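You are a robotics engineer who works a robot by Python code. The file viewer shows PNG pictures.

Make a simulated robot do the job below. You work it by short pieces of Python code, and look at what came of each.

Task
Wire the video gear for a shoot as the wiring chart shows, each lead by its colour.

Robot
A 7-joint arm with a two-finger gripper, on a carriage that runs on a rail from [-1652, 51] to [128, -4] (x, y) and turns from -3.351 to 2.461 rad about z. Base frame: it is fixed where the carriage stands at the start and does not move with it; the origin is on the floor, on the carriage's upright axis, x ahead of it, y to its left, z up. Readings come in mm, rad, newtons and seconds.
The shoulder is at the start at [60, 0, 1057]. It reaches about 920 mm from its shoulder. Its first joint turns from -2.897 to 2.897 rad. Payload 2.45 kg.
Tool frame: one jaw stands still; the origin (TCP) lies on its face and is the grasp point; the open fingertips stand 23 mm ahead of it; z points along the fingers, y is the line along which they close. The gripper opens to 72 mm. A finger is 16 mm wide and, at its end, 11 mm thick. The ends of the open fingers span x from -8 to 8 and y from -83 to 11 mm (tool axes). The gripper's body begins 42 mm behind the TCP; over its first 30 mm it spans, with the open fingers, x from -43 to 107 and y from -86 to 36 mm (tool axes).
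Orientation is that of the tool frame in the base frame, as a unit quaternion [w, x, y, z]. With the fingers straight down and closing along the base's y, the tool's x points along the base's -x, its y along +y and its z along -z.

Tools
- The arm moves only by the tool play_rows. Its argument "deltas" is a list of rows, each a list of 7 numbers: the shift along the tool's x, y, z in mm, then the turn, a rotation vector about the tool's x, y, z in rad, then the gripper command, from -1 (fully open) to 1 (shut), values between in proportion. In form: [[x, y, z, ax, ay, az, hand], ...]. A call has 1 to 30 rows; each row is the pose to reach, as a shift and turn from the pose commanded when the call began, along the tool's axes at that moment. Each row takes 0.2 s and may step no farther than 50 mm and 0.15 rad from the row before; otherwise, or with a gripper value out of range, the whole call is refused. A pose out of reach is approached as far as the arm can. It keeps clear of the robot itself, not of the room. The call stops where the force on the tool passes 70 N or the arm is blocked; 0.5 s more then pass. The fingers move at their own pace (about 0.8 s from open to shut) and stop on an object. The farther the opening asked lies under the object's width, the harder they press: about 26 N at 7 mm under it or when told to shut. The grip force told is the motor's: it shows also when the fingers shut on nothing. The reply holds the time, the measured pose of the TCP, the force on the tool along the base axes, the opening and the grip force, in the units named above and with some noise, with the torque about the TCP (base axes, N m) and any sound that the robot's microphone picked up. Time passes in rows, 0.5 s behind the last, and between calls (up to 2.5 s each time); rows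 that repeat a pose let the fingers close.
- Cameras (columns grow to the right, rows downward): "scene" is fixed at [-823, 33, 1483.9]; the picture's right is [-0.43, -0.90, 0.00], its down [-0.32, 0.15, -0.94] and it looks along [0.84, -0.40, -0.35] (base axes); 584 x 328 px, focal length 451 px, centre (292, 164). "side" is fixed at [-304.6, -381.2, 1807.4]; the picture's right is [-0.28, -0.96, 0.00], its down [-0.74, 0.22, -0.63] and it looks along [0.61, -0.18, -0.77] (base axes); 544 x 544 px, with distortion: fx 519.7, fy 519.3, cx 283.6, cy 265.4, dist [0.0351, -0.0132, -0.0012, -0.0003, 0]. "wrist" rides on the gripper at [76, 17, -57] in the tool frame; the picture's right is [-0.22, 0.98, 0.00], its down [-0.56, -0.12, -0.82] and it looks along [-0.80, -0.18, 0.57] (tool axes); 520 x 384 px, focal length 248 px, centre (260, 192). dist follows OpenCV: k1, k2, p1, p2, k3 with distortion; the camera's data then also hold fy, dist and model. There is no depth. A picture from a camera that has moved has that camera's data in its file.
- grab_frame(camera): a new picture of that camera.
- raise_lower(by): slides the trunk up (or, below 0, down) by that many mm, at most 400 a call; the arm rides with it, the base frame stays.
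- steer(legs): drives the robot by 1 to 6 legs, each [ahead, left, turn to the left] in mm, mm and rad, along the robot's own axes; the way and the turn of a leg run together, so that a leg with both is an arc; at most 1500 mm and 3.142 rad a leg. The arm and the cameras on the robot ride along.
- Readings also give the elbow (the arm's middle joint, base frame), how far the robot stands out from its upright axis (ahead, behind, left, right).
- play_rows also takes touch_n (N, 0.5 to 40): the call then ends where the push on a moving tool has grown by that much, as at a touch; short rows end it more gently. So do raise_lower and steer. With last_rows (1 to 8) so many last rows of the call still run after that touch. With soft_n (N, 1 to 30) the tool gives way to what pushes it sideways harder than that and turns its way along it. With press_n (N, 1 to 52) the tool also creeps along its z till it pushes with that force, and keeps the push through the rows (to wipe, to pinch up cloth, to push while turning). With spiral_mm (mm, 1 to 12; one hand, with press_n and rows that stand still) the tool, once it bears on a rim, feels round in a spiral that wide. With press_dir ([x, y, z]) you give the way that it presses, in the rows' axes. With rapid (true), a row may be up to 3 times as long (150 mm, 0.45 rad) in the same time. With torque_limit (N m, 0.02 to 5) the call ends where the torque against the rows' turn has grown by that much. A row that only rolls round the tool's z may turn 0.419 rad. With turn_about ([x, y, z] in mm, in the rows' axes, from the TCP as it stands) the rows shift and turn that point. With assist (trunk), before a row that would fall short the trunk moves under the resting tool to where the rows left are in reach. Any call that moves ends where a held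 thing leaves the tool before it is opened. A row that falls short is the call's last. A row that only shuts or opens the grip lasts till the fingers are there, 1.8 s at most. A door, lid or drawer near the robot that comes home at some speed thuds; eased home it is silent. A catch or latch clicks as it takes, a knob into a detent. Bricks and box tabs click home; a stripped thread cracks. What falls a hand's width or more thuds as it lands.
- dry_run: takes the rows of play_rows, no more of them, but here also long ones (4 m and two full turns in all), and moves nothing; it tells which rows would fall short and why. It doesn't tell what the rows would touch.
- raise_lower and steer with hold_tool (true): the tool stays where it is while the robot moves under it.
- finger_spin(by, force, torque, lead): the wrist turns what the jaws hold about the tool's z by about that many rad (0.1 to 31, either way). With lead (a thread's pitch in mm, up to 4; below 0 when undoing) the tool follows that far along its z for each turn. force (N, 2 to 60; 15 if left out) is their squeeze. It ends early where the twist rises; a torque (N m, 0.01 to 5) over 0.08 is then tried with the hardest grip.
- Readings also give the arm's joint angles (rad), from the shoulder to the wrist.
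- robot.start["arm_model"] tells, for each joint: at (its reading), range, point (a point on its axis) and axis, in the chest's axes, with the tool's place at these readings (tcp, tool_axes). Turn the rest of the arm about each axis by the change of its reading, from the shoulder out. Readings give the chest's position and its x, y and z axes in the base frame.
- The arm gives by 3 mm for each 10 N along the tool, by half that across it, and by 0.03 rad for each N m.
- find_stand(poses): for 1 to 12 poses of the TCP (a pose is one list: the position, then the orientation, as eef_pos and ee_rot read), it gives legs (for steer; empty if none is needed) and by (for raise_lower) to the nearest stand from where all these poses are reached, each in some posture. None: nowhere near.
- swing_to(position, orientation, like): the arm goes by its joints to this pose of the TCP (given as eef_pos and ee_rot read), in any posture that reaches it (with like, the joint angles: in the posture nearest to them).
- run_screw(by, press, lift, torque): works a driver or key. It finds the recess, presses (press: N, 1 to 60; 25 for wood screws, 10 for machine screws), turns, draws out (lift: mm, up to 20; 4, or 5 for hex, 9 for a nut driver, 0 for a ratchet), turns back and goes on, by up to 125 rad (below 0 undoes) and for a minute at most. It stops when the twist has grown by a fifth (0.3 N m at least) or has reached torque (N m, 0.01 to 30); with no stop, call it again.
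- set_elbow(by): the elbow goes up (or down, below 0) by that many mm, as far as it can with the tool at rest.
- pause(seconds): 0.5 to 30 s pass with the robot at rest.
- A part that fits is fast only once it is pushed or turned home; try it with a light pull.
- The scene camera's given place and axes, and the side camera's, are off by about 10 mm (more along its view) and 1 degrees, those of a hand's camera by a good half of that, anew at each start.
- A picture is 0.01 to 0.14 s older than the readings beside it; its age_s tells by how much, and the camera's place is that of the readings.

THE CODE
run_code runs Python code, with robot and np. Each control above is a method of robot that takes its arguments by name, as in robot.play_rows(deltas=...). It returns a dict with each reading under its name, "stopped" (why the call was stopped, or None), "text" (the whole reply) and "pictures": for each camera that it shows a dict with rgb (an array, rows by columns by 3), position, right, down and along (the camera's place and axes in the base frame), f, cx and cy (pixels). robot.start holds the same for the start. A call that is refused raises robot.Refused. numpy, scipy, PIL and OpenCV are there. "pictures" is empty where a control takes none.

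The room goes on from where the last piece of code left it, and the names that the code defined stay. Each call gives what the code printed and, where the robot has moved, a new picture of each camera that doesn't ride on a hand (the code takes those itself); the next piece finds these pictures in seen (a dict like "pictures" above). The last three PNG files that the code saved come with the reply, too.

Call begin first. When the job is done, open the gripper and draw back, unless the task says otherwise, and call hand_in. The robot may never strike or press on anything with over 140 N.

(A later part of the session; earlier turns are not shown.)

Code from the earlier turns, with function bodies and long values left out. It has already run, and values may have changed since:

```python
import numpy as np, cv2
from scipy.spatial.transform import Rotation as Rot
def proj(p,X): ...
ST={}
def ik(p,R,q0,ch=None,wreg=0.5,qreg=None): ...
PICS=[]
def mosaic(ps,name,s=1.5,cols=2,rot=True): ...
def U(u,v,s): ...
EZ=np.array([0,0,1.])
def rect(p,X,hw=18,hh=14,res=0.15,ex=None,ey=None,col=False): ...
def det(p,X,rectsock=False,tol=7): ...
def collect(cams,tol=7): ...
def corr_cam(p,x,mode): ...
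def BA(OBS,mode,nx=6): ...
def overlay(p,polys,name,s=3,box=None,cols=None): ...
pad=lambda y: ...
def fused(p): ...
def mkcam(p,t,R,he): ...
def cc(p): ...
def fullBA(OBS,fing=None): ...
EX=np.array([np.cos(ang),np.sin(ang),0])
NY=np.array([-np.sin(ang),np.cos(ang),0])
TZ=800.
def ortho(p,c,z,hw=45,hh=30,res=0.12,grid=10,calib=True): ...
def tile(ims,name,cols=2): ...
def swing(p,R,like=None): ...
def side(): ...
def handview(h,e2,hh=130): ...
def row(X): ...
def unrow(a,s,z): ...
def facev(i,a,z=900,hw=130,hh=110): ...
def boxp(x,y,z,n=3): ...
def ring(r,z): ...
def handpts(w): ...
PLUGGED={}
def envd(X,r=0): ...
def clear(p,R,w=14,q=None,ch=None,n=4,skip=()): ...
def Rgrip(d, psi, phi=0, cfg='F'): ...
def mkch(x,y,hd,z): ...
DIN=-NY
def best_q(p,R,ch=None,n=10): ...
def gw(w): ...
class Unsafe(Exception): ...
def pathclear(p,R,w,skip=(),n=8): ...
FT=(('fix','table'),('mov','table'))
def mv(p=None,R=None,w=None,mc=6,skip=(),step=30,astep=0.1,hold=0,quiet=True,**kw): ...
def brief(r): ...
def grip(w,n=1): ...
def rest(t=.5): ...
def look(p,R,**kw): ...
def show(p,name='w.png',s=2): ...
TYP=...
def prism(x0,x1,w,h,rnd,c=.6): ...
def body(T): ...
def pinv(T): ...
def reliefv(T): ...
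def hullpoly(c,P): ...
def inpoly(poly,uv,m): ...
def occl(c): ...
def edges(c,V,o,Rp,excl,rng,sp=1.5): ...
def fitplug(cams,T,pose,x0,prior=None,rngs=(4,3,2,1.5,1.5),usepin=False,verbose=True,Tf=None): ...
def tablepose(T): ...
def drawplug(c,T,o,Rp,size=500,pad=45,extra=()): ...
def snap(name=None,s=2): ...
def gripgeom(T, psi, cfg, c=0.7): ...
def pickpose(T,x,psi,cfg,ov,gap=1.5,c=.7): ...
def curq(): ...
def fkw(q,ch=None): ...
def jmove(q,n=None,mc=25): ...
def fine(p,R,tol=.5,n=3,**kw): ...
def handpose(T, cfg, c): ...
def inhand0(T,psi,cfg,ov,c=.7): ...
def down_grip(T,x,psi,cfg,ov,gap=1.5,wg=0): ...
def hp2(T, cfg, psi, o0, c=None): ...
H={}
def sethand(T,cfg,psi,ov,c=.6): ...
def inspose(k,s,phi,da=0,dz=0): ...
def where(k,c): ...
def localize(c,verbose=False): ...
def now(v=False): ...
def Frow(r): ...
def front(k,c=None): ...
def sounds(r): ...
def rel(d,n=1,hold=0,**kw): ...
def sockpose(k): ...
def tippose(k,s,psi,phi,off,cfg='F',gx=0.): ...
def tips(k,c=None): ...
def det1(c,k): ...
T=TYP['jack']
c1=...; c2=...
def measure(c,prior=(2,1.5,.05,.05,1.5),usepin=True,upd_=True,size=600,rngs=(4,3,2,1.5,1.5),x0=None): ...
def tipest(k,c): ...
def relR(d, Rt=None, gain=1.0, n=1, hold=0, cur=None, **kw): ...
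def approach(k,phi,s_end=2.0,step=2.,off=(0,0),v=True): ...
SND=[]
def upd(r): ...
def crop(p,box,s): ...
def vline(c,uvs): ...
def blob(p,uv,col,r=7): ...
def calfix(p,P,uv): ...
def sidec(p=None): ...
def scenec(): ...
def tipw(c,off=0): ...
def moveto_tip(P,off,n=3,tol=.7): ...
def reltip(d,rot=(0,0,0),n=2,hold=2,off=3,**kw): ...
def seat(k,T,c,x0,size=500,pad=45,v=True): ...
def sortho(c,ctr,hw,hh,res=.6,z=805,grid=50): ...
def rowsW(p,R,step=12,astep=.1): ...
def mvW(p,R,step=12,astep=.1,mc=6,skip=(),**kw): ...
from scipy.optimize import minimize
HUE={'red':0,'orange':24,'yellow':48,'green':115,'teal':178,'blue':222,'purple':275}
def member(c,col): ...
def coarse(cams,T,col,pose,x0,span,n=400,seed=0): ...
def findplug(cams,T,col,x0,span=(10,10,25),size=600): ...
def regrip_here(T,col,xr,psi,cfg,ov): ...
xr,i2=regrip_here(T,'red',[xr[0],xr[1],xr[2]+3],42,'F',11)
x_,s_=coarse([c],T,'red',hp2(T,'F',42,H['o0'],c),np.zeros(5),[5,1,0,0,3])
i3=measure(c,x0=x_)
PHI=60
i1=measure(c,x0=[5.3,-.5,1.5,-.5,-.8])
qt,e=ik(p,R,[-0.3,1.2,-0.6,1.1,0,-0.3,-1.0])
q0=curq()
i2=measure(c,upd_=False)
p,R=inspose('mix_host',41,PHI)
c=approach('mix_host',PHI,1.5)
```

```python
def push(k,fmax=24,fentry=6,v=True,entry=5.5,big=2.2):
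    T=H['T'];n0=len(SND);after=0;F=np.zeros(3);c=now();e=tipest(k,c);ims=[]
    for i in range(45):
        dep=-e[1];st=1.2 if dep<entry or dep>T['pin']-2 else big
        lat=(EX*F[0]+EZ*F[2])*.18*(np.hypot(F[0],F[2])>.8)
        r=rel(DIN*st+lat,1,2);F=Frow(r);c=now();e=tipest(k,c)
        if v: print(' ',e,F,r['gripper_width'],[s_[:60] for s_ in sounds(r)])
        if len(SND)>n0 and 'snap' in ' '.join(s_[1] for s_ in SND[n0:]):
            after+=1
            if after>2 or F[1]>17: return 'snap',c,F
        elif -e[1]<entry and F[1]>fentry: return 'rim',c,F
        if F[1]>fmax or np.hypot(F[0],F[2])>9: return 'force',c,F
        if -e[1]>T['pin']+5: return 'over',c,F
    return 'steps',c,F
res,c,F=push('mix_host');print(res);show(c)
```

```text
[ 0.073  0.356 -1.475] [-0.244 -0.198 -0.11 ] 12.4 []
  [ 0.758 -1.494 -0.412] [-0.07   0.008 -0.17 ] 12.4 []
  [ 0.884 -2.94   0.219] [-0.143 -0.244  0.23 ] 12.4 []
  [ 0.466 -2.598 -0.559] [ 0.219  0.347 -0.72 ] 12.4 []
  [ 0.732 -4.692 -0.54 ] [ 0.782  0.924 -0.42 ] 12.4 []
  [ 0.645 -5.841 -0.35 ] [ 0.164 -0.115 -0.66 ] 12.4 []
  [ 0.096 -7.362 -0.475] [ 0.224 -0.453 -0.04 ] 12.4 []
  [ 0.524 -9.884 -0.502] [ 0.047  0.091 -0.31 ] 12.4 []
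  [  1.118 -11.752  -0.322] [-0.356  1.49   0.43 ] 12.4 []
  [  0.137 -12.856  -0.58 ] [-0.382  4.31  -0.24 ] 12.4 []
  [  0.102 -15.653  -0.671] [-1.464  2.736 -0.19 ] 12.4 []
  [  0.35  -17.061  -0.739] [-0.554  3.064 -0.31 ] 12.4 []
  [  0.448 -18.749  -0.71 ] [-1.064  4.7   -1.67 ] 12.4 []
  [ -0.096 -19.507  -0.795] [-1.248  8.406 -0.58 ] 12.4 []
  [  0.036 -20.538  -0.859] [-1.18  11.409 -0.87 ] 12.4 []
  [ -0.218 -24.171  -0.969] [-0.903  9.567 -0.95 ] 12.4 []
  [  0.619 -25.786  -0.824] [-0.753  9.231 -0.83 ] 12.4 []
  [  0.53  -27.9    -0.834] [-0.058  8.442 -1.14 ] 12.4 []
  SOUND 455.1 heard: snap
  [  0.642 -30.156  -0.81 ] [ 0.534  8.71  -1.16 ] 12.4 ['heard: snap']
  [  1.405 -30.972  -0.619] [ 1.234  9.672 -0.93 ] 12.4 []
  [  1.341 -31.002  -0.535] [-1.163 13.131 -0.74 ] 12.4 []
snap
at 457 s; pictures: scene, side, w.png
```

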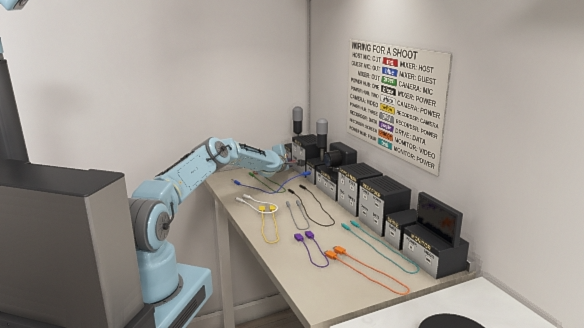

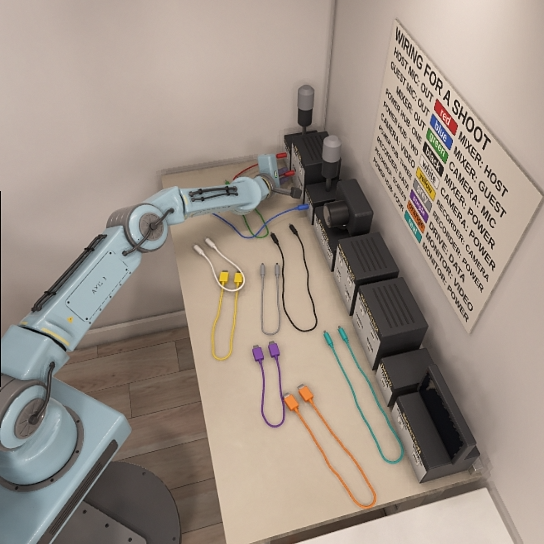

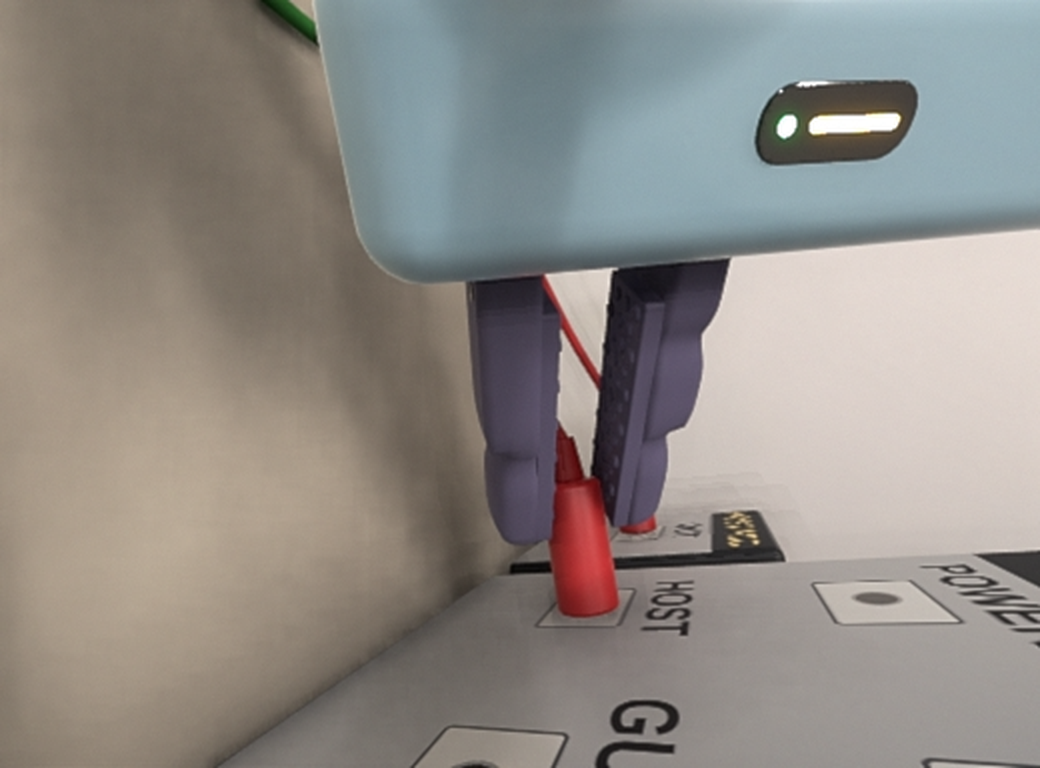

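```python
def release(k,extra=6,back=38,r_=None):
    T=H['T'];rel(NY*3,1);grip(T['w']+extra);rel(ST['R'][:,1]*2.2,1)
    c=now();r=rel(-ST['R'][:,2]*back,5,touch_n=4)
    if r['stopped']: brief(r)
    PLUGGED[k]=r_ or T['w']/2;return c
c=release('mix_host');mv(ST['p']+[-50,70,70],step=15)
xb=[752,-466,14];p,R=pickpose(T,xb,43,'F',10)
mvW(p+[-10,0,100],R,step=20);print(curq())
k=look(p+[0,0,30],R,w=20);c=cc(k);show(k)
xb,i1=findplug([c],T,'blue',xb,(15,15,25));tile([i1],'a.png',1)
```

```text
[-0.344  1.086 -0.866  1.302 -0.99  -1.55  -1.473]
coarse [ 748.688 -470.447   12.179] 0.02
fit [ 749.549 -469.838   10.408] n 89 med px 0.23
at 469 s; pictures: scene, side, w.png, a.png
```

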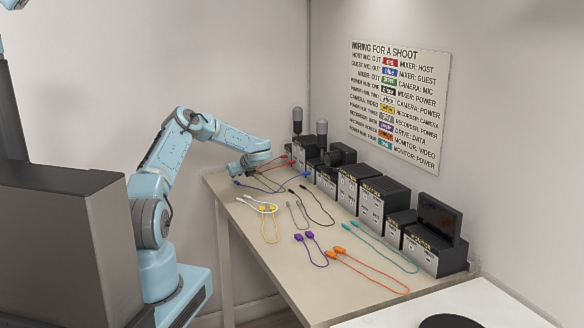

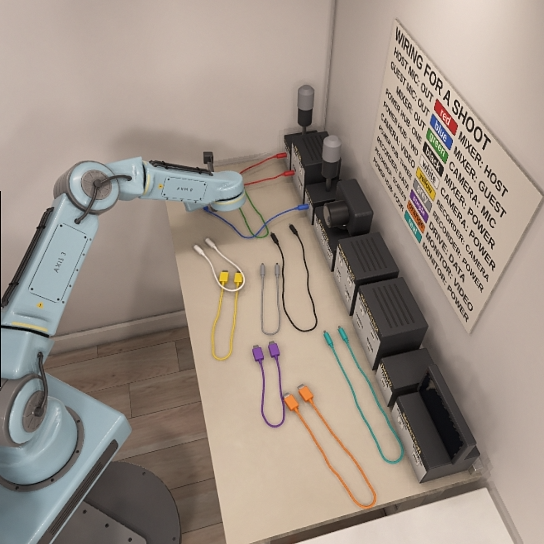

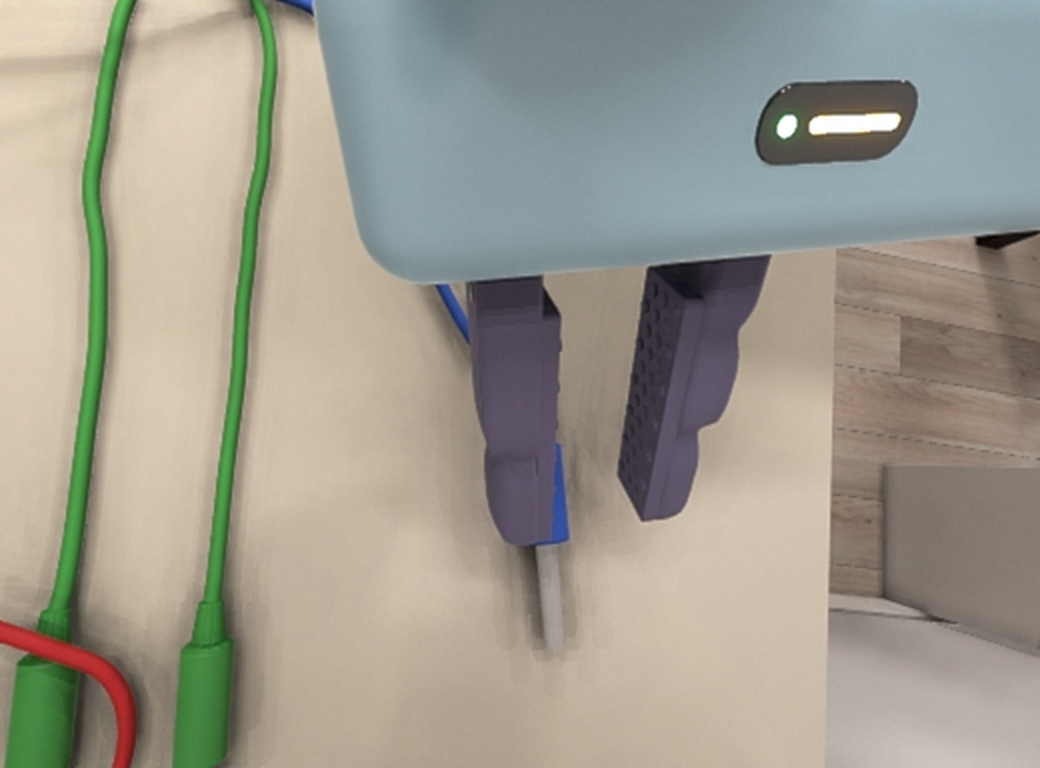

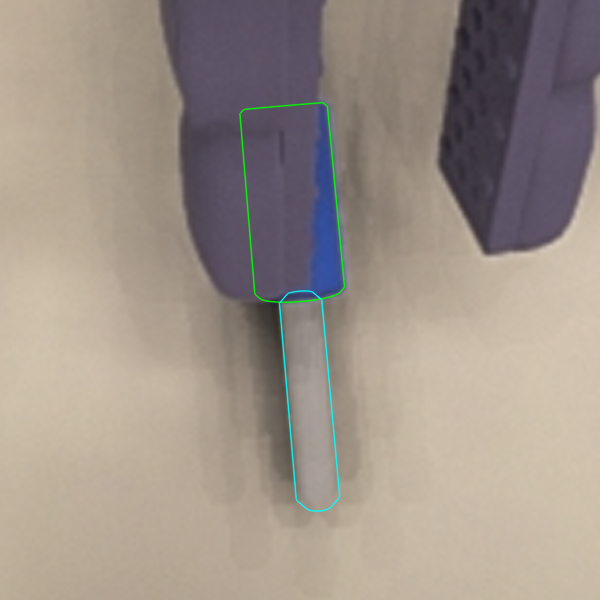

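```python
def spot(T,col,x0,psi,cfg,ov,span=(15,15,25),hgt=26,side_=9):
    p,R=pickpose(T,x0,psi,cfg,ov);mv(p+[0,0,hgt]+R[:,1]*side_-R[:,0]*(4 if cfg=='F' else 0),R,w=T['w']+7,step=15);rest();c=now()
    x,im=findplug([c],T,col,x0,span);return x,im,c
def take(T,col,x,psi,cfg,ov,lift=35,gap=1.5):
    ok,c0=down_grip(T,x,psi,cfg,ov,gap)
    if not ok: return None
    sethand(T,cfg,psi,ov);H['col']=col;H['c0']=c0;c=now();H['c1']=c
    x_,s_=coarse([c],T,col,hp2(T,cfg,psi,H['o0'],c),np.zeros(5),[4,.8,0,0,2],n=100);i1=measure(c,x0=x_,rngs=(2.5,2,1.5,1.5))
    mv(ST['p']+[0,0,lift],skip=FT,step=8,touch_n=4);c=now();H['c2']=c;i2=measure(c,rngs=(2.5,2,1.5,1.5));print('free:',end=' ');measure(c,prior=(2,1.5,3,5,1.5),upd_=False,rngs=(2,1.5,1.5))
    return [i1,i2]
xb,i0,c=spot(T,'blue',xb,43,'F',9,(5,5,8))
ims=take(T,'blue',xb,43,'F',9);tile([i0]+ims,'a.png',3)
for phi in (40,50,60):
    p,R=inspose('mix_guest',0,phi);q,e=ik(p,R,[-0.1,1.3,-0.5,1,-0.1,-0.3,-1.2]);print(phi,q,round(e,2),clear(p,R,13,q,n=4))
```

```text
coarse [ 747.665 -470.515   13.031] 0.85
fit [ 748.454 -470.731   10.878] n 156 med px 0.15
t=474.9 p=[713.7, -486.5, 822.4] F=[0.7, -0.5, 0.0] M=[-0.01, -0.01, -0.02] w=20.6 gf=0.1 stopped in row 10: the force on the tool changed by as much as was asked; the commanded pose now lies on the row's line, as far along as the tool got
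touch [-1.52   0.06  -0.586] True [0.7, -0.5, 0.0]
t=476.3 p=[713.8, -485.7, 822.8] F=[0.2, 0.8, -0.2] M=[0.01, -0.01, 0.01] w=12.3 gf=25.6 mean force: [-0.05, -0.07, -0.05]
fit [ 1.598 -0.224 -0.001  0.003  1.764] n 162 med px 0.1
fit [ 1.65  -0.159  0.001  0.003  1.308] n 162 med px 0.16
free: fit [ 1.276 -0.509  1.394  2.726  2.   ] n 159 med px 0.15
40 [-0.064  1.25  -0.394  0.961 -0.37  -0.01  -1.461] 0.0 [(7.4, 'cam', 'dev'), (15.1, 'mov', 'dev'), (15.6, 'fix', 'dev'), (24.2, 'fix', 'table')]
50 [-0.087  1.263 -0.47   1.031 -0.254 -0.241 -1.273] 0.0 [(7.4, 'cam', 'dev'), (15.1, 'mov', 'dev'), (15.6, 'fix', 'dev'), (16.0, 'palm', 'guest_out')]
60 [-0.088  1.281 -0.488  1.075 -0.082 -0.446 -1.192] 0.0 [(7.4, 'cam', 'dev'), (11.1, 'palm', 'guest_out'), (15.1, 'mov', 'dev'), (15.6, 'fix', 'dev')]
at 478 s; pictures: scene, side, a.png
```

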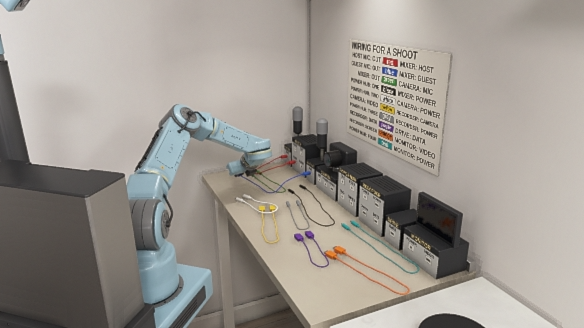

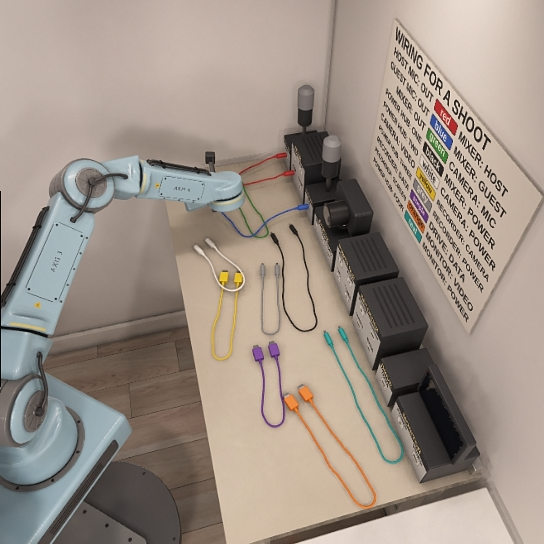

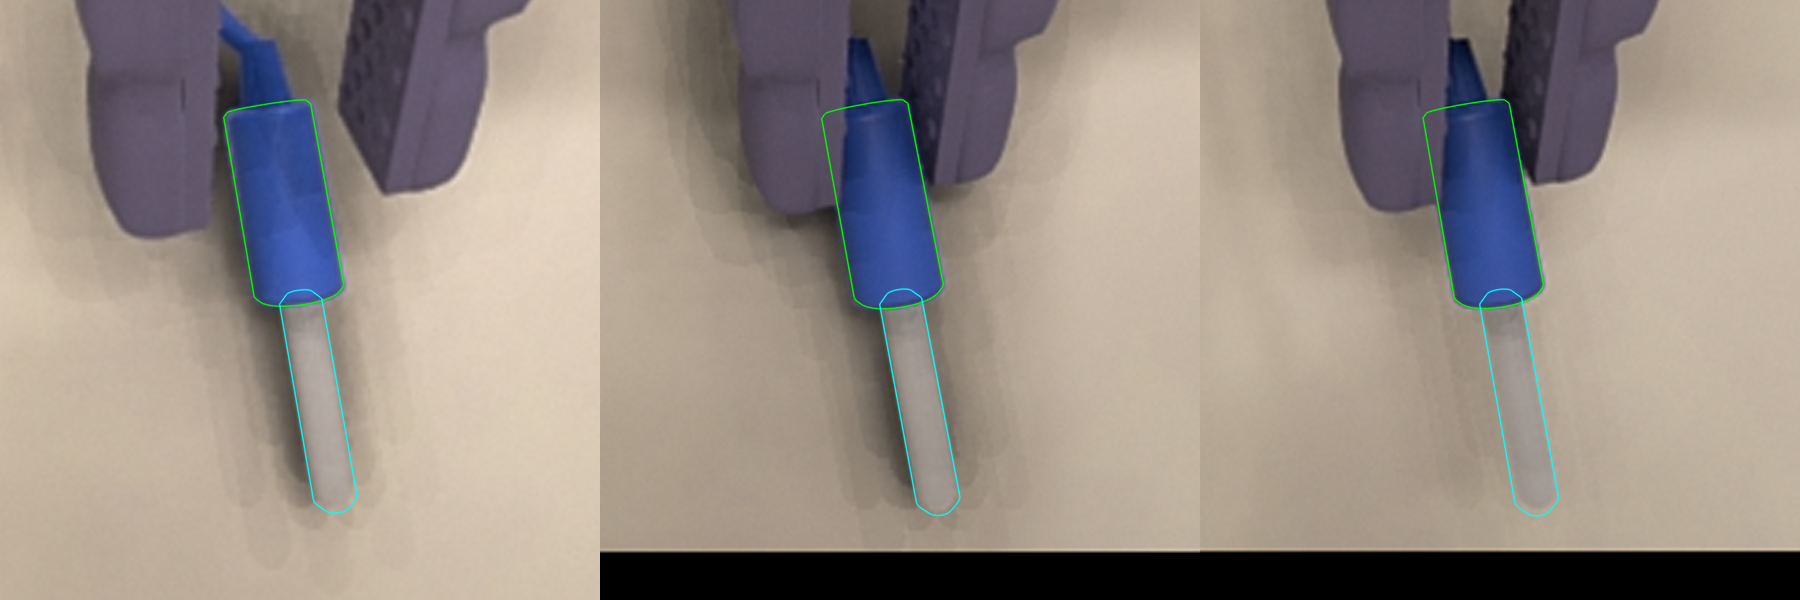

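```python
def carry(k,phi,hgt=45,far=50,da=0):
    T=H['T'];p,R=inspose(k,T['pin']+far,phi,da,hgt);r=mvW(p,R,step=15,touch_n=3.5)
    if r['stopped']: return None
    p,R=inspose(k,T['pin']+20,phi,0,8);r=mv(p,R,step=8,touch_n=3.5)
    if r['stopped']: return None
    c=now();im=measure(c,rngs=(2.5,2,1.5,1.5),size=500);p,R=inspose(k,T['pin']+10,phi);r=mv(p,R,step=4,mc=4);print(curq(),r['ft_force']);return im
PHI=49;mv(ST['p']+[-10,-10,30])
im=carry('mix_guest',PHI)
if im is not None:
    c=approach('mix_guest',PHI,1.5,v=False);a=c;print(tipest('mix_guest',c),Frow(rest()))
    res,c,F=push('mix_guest');print(res);mosaic([a,c],'a.png')
```

```text
fit [ 1.652 -0.203  0.003  0.002  1.892] n 163 med px 0.17
[-0.274  1.262 -0.723  1.208 -0.323 -0.351 -0.929] [-1.0, -0.1, 0.0]
[-0.312  1.122  0.29 ] [-0.111 -0.304 -0.09 ]
  [ 0.868 -0.245  0.269] [ 0.124  0.514 -0.1  ] 12.3 []
  [ 0.505 -2.32  -0.802] [-0.134 -0.194 -0.16 ] 12.3 []
  [ 0.701 -2.738 -0.565] [-0.396 -0.122 -0.11 ] 12.3 []
  [ 1.16  -4.149 -0.46 ] [-0.196 -0.136 -0.38 ] 12.3 []
  [ 0.518 -4.583 -0.197] [-0.577  0.222  0.49 ] 12.3 []
  [ 0.344 -6.221 -0.086] [-0.197 -0.086 -0.06 ] 12.3 []
  [ 0.242 -8.029 -0.126] [-0.833  0.075  0.2  ] 12.3 []
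  [ 0.563 -9.421 -0.126] [-0.629  0.271 -0.29 ] 12.3 []
  [  0.618 -10.89   -0.093] [-0.82   1.286 -0.54 ] 12.3 []
  [  1.202 -12.93   -0.072] [-0.625  4.073  0.6  ] 12.3 []
  [  0.823 -15.549  -0.081] [1.437 2.735 0.64 ] 12.3 []
  [  1.372 -18.071  -0.064] [0.767 3.035 0.09 ] 12.3 []
  [  0.596 -18.663  -0.071] [ 0.349  4.953 -0.34 ] 12.3 []
  [  1.152 -20.071   0.049] [-0.621  8.515 -0.26 ] 12.3 []
  [  1.574 -20.916   0.25 ] [-0.971 11.786  0.08 ] 12.3 []
  [  1.437 -24.537   0.198] [ 0.303  8.403 -0.34 ] 12.3 []
  [  1.532 -26.106   0.125] [-0.635  9.625  0.62 ] 12.3 []
  [  1.878 -28.621   0.065] [-0.124  8.63  -0.58 ] 12.3 []
  SOUND 509.9 heard: snap
  [  2.362 -30.264   0.037] [-0.228  9.417 -0.54 ] 12.3 ['heard: snap']
  [  1.099 -30.654   0.051] [-0.385  9.313 -0.73 ] 12.3 []
  [  1.272 -30.835  -0.018] [-1.711 13.074  0.95 ] 12.3 []
snap
at 511 s; pictures: scene, side, a.png
```

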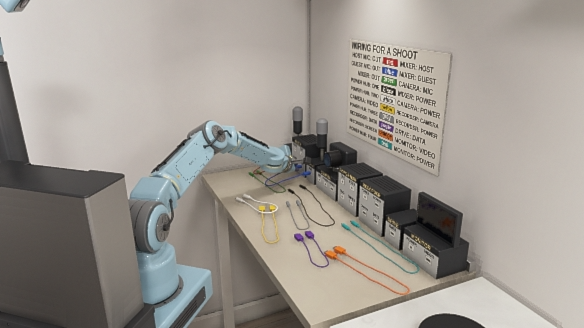

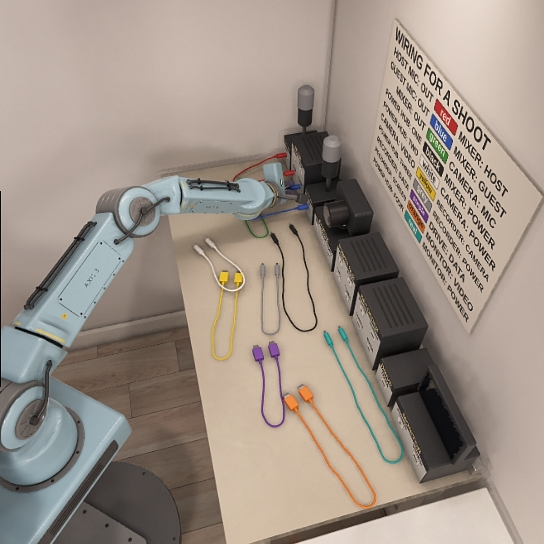

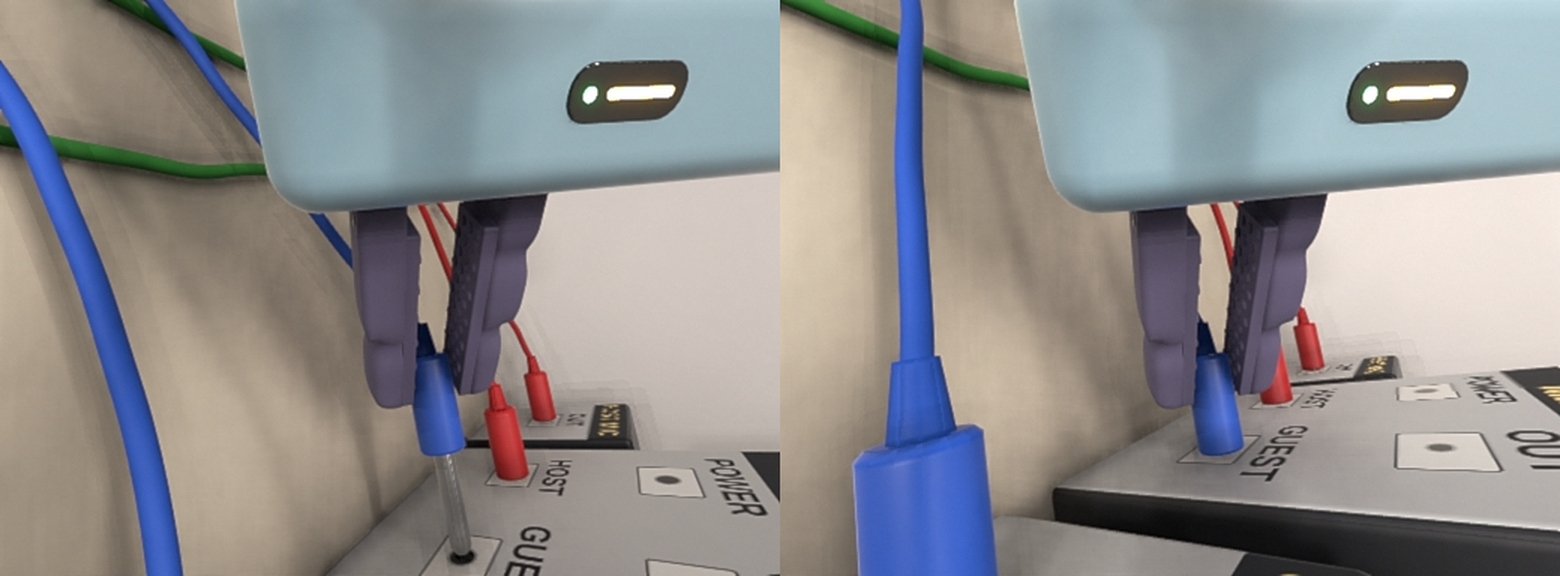

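```python
c=release('mix_guest');mv(ST['p']+[-30,60,80],step=15)
R=Rgrip([np.cos(-.6),np.sin(-.6),0],45,0,'F');mvW(np.array([700,-500,1020.]),R,step=25);rest();a=now()
mvW(np.array([560,-500,1020.]),R,step=25);rest();b=now()
mv([480,-250,1100],R);print(curq())
mosaic([a,b],'b.png',1.7)
sc=sidec();tile([sortho(sc,(390,-570),500,220,.6)],'a.png',1)
```

```text
t=517.0 p=[635.4, -612.7, 939.5] F=[-0.2, -0.7, -0.4] M=[-0.02, 0.02, 0.02] w=19.1 gf=0.0
[ 0.058 -0.187  0.222  2.421 -2.88  -0.136 -0.171]
at 526 s; pictures: scene, side, b.png, a.png
```

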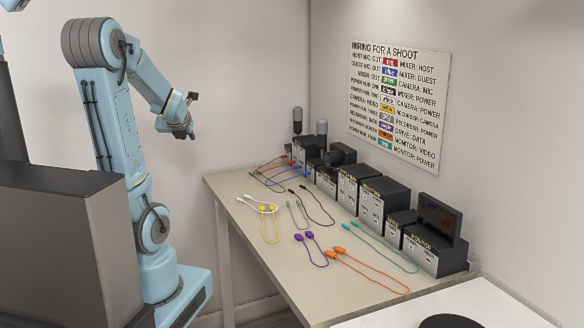

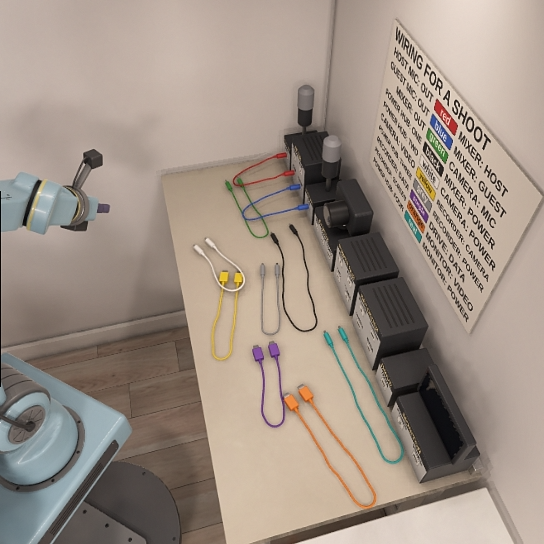

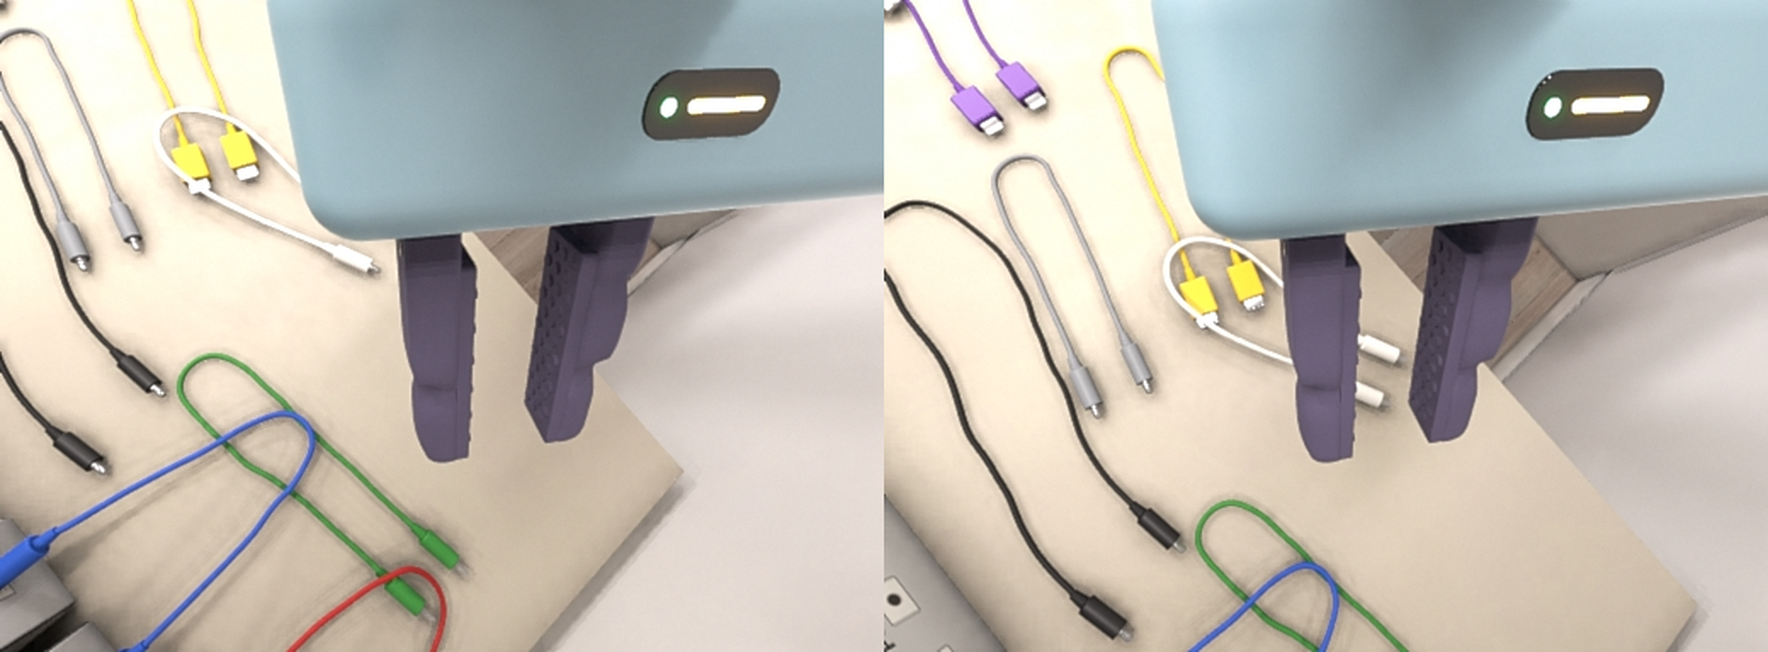

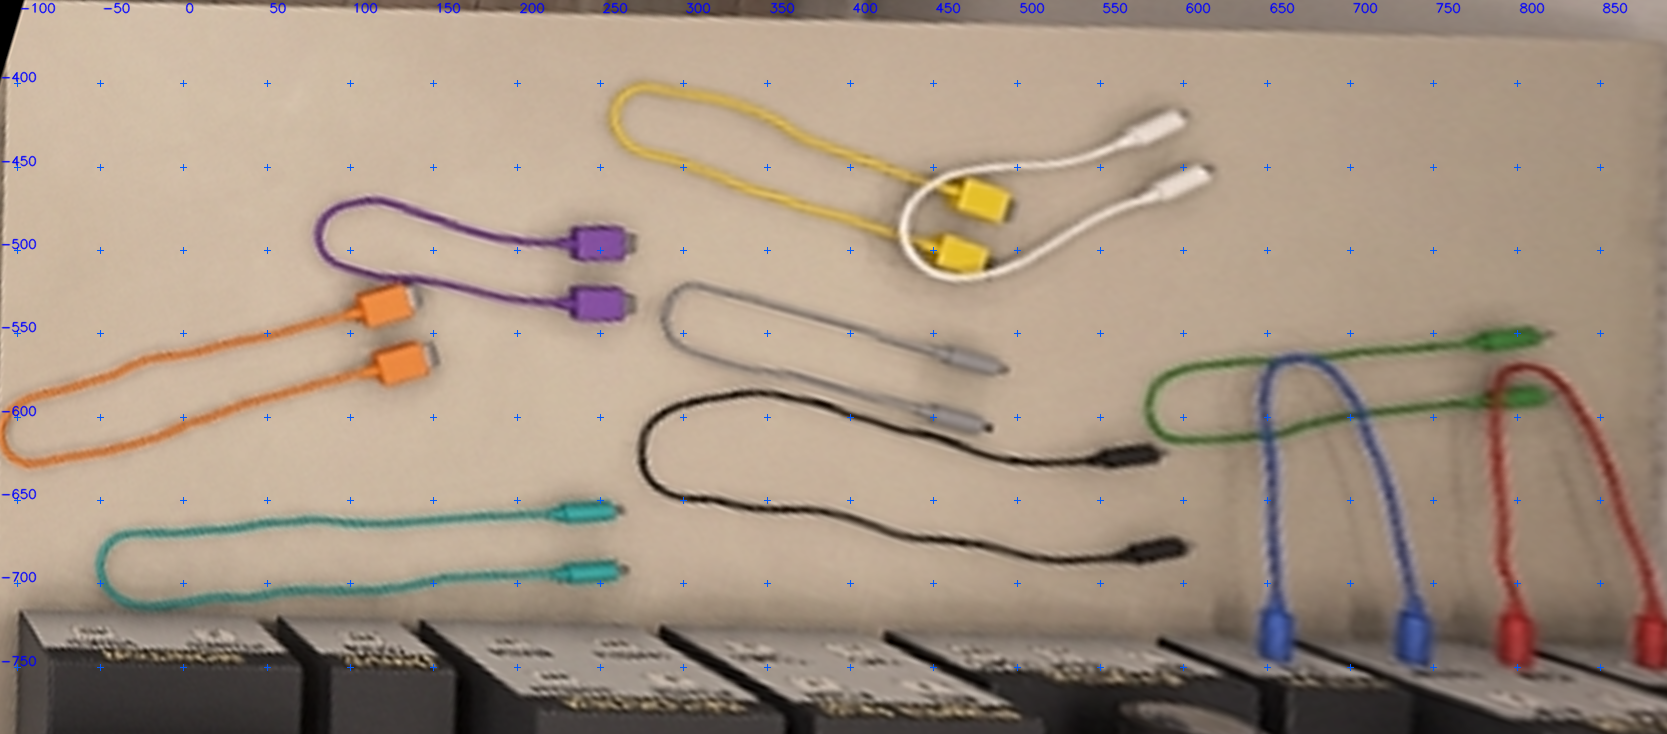

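```python
T=TYP['dc'];xk=[579,-620,4];p,R=pickpose(T,xk,43,'F',10)
qa,e=ik(p+[-20,20,130],R,[0.2,0.9,-0.3,1.5,-1.4,-1.1,-1.5]);print(qa,e);jmove(qa)
x,i0,c=spot(T,'black',xk,43,'F',10);show(c)
cams=[c,localize(cc(PICS[39])),localize(cc(PICS[88]))]
Tf=lambda x:dict(T,w=x[3],h=x[3],L=x[4]);pose=lambda x:(np.array([x[0],x[1],TZ+x[3]/2]),Rot.from_euler('z',x[2],degrees=True).as_matrix())
x5=fitplug(cams,T,pose,list(x)+[12,28],Tf=Tf,rngs=(3,2,1.5,1.5))
tile([drawplug(k,Tf(x5),*pose(x5),pad=28) for k in cams],'a.png',3)
```

```text
[ 0.258  0.871 -0.321  1.336 -1.533 -1.313 -1.603] 0.0003912196629425095
jmove (57.1, 'wrist', 'dev') [ 0.269  0.866 -0.297  1.344 -1.553 -1.293 -1.613]
coarse [ 578.654 -623.025    6.649] 0.65
fit [ 578.989 -622.258    7.265] n 60 med px 0.18
fit [ 579.191 -622.093    6.183   11.342   27.442] n 125 med px 0.1
at 533 s; pictures: scene, side, w.png, a.png
```

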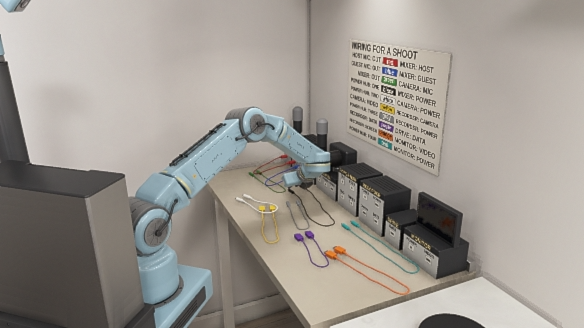

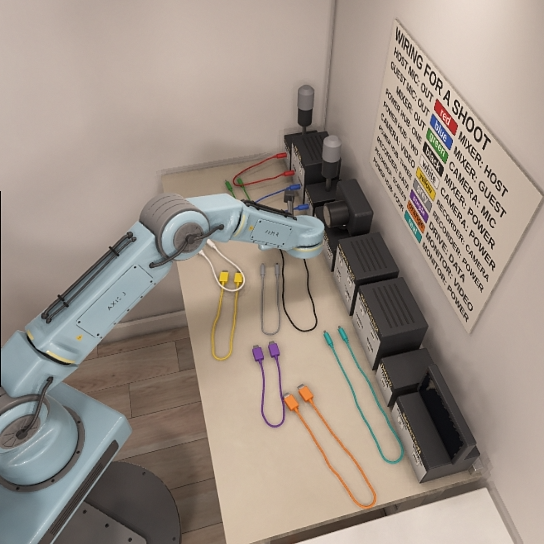

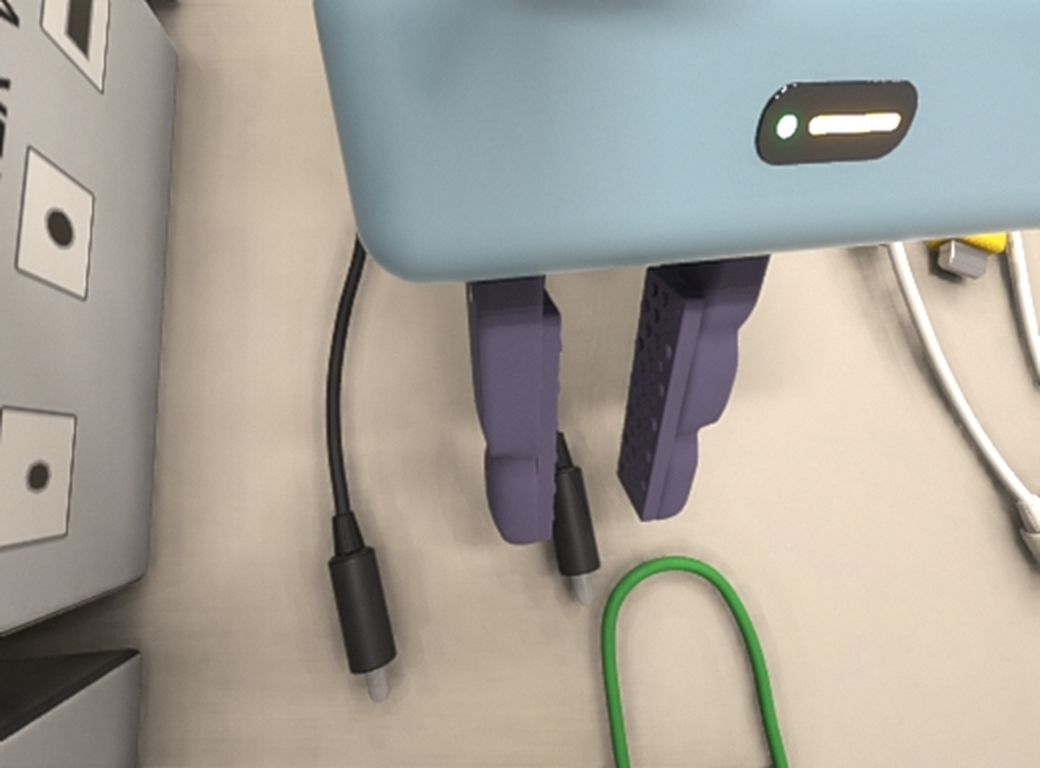

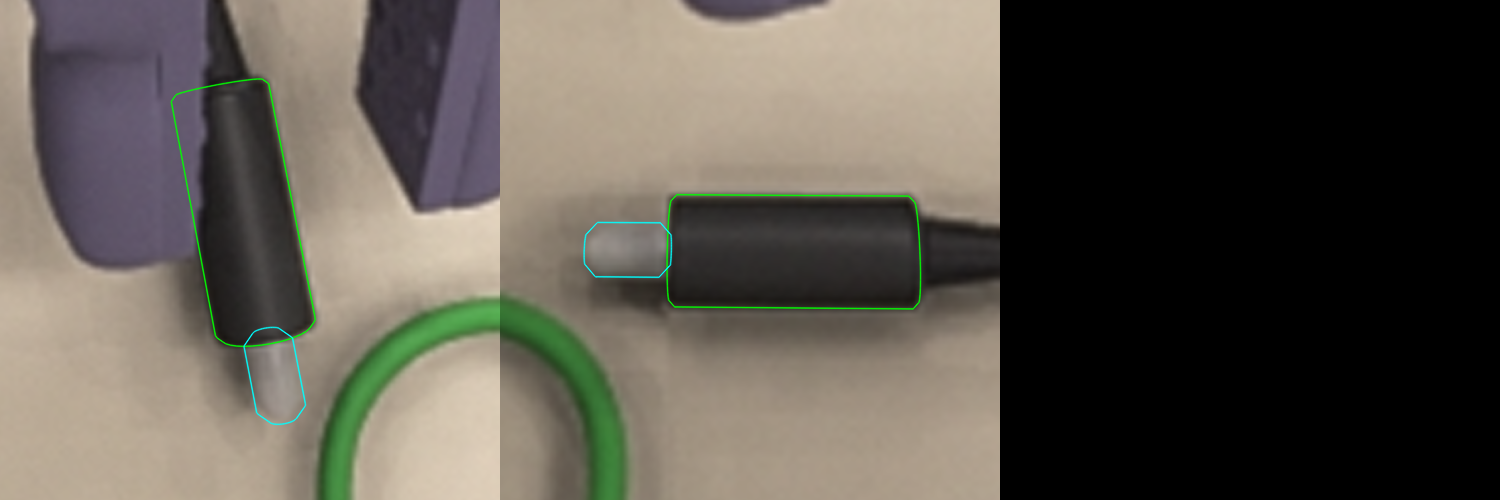

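```python
TYP['dc'].update(w=11.5,h=11.5);T=TYP['dc']
x,i0=findplug([c],T,'black',x,(3,3,5))
ims=take(T,'black',x,43,'F',10);mv(ST['p']+[0,40,90],step=12,touch_n=3.5)
PHI=52;p,R=inspose('mix_power',0,PHI);print(clear(p,R,11,n=4))
im=carry('mix_power',PHI,hgt=40,far=70)
if im is not None:
    c=approach('mix_power',PHI,1.5,v=False);print(tipest('mix_power',c),Frow(rest()));show(c)
tile([i0]+ims,'a.png',3)
```

```text
coarse [ 578.847 -622.951    6.036] 0.68
fit [ 579.184 -622.173    6.452] n 59 med px 0.06
t=537.7 p=[546.9, -633.4, 821.9] F=[-1.0, 0.3, 0.6] M=[0.02, 0.01, -0.01] w=19.1 gf=0.1 stopped in row 10: the force on the tool changed by as much as was asked; the commanded pose now lies on the row's line, as far along as the tool got
touch [ 1.336 -0.145 -1.204] True [-1.0, 0.3, 0.6]
t=538.7 p=[547.0, -633.4, 821.9] F=[-0.2, 0.0, -0.1] M=[-0.06, 0.02, -0.01] w=10.4 gf=26.1 mean force: [-0.03, 0.03, -0.02]
fit [-0.982 -0.177  0.001 -0.     0.186] n 77 med px 0.08
fit [-0.966 -0.132  0.001 -0.    -0.248] n 78 med px 0.11
free: fit [-1.113 -0.227  0.822  3.043  0.099] n 77 med px 0.17
[(2.4, 'cam', 'dev'), (10.9, 'fix', 'dev'), (10.9, 'mov', 'dev'), (32.8, 'fix', 'mix_host')]
fit [-0.929 -0.121  0.003 -0.001  0.084] n 78 med px 0.13
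[-0.106  1.25  -0.401  0.843 -0.258 -0.028 -1.401] [-0.1, 0.1, 0.3]
[0.179 1.912 0.274] [ 0.068  0.062 -0.77 ]
at 564 s; pictures: scene, side, w.png, a.png
```

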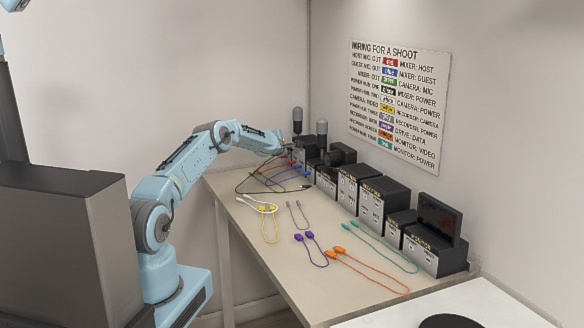

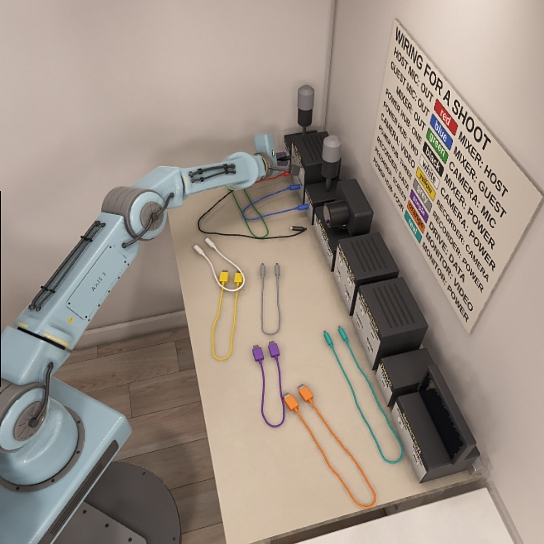

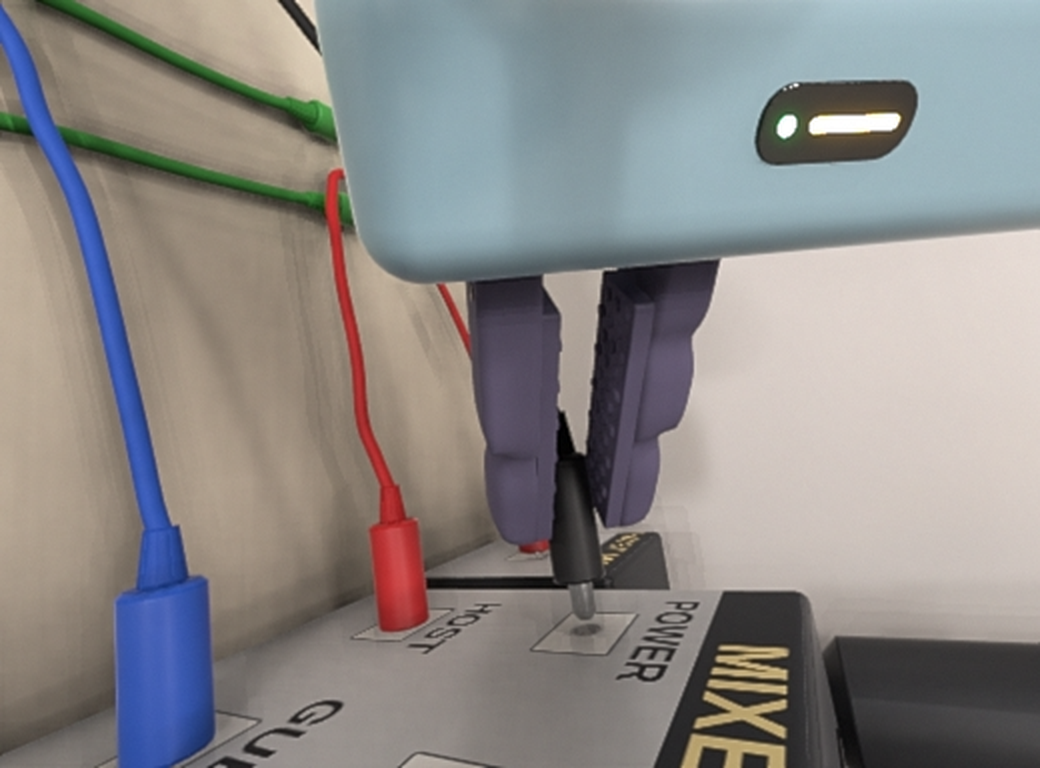

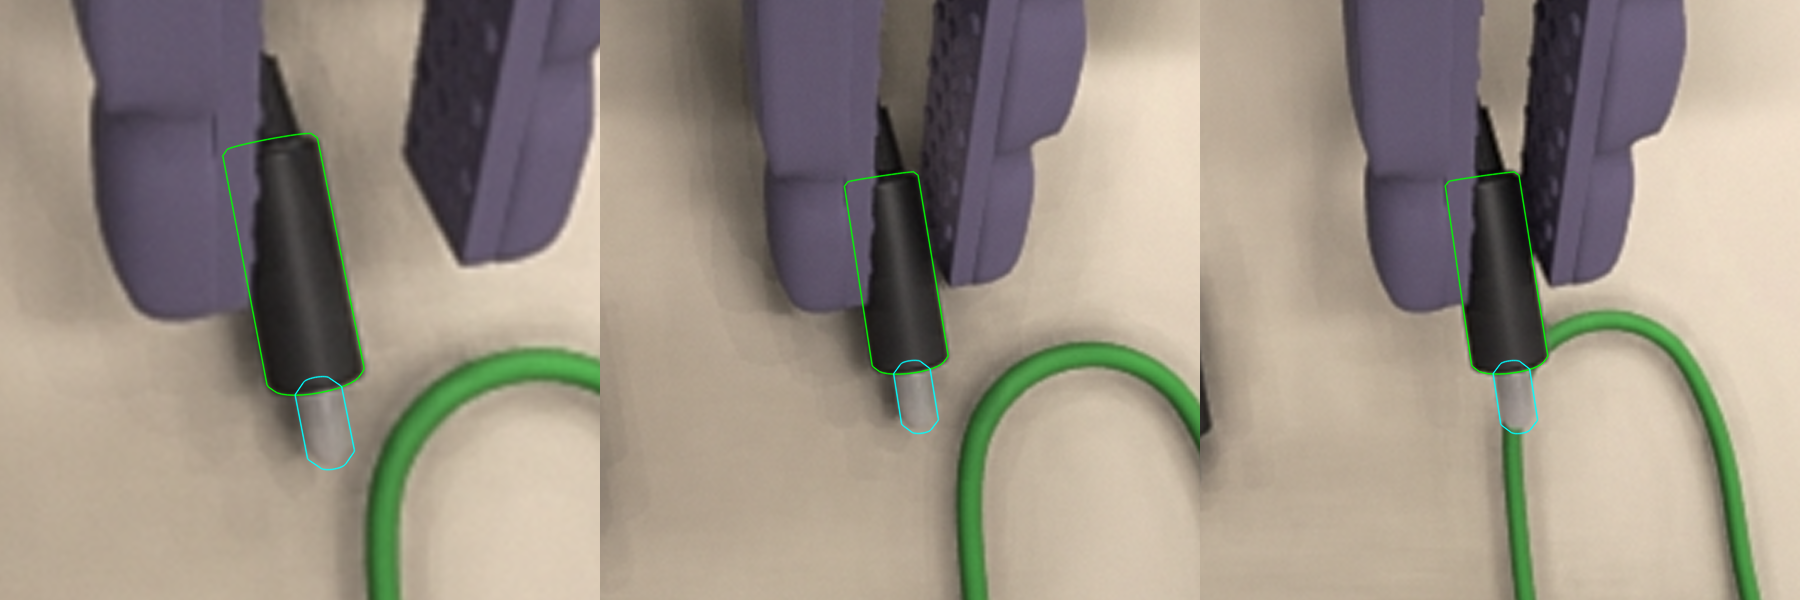

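```python
res,c,F=push('mix_power',entry=3.5,big=1.3);print(res);show(c)
```

```text
[0.89  0.45  0.245] [ 0.133  0.234 -0.42 ] 10.4 []
  [ 0.488 -1.235  0.566] [ 0.49   0.015 -0.25 ] 10.4 []
  [ 0.273 -1.872 -0.466] [-0.324  0.78  -1.4  ] 10.4 []
  [ 0.332 -2.104 -0.356] [-0.033  1.4   -0.52 ] 10.4 []
  [ 0.922 -3.052 -0.336] [-0.022  2.991 -1.01 ] 10.4 []
  [ 0.804 -3.527  0.065] [-1.422  4.609 -0.35 ] 10.4 []
  [ 0.557 -4.754 -0.81 ] [-1.196  6.386 -0.08 ] 10.4 []
  [ 0.505 -5.282 -0.803] [-0.881  8.197 -0.76 ] 10.4 []
  [ 0.001 -6.077 -0.465] [-1.68   9.123 -0.23 ] 10.4 []
  [ 0.485 -6.798  0.665] [-1.333 10.864 -0.86 ] 10.4 []
  [ 0.273 -7.721  0.153] [-0.469 12.061  0.36 ] 10.4 []
  SOUND 572.7 heard: snap
  [ 0.398 -9.451  0.621] [ 0.314  9.334 -0.66 ] 10.4 ['heard: snap']
  [  1.12  -10.282  -0.123] [ 0.95   9.484 -1.04 ] 10.4 []
  [  1.115 -10.564  -0.155] [-1.705 13.214 -1.02 ] 10.4 []
snap
at 574 s; pictures: scene, side, w.png
```

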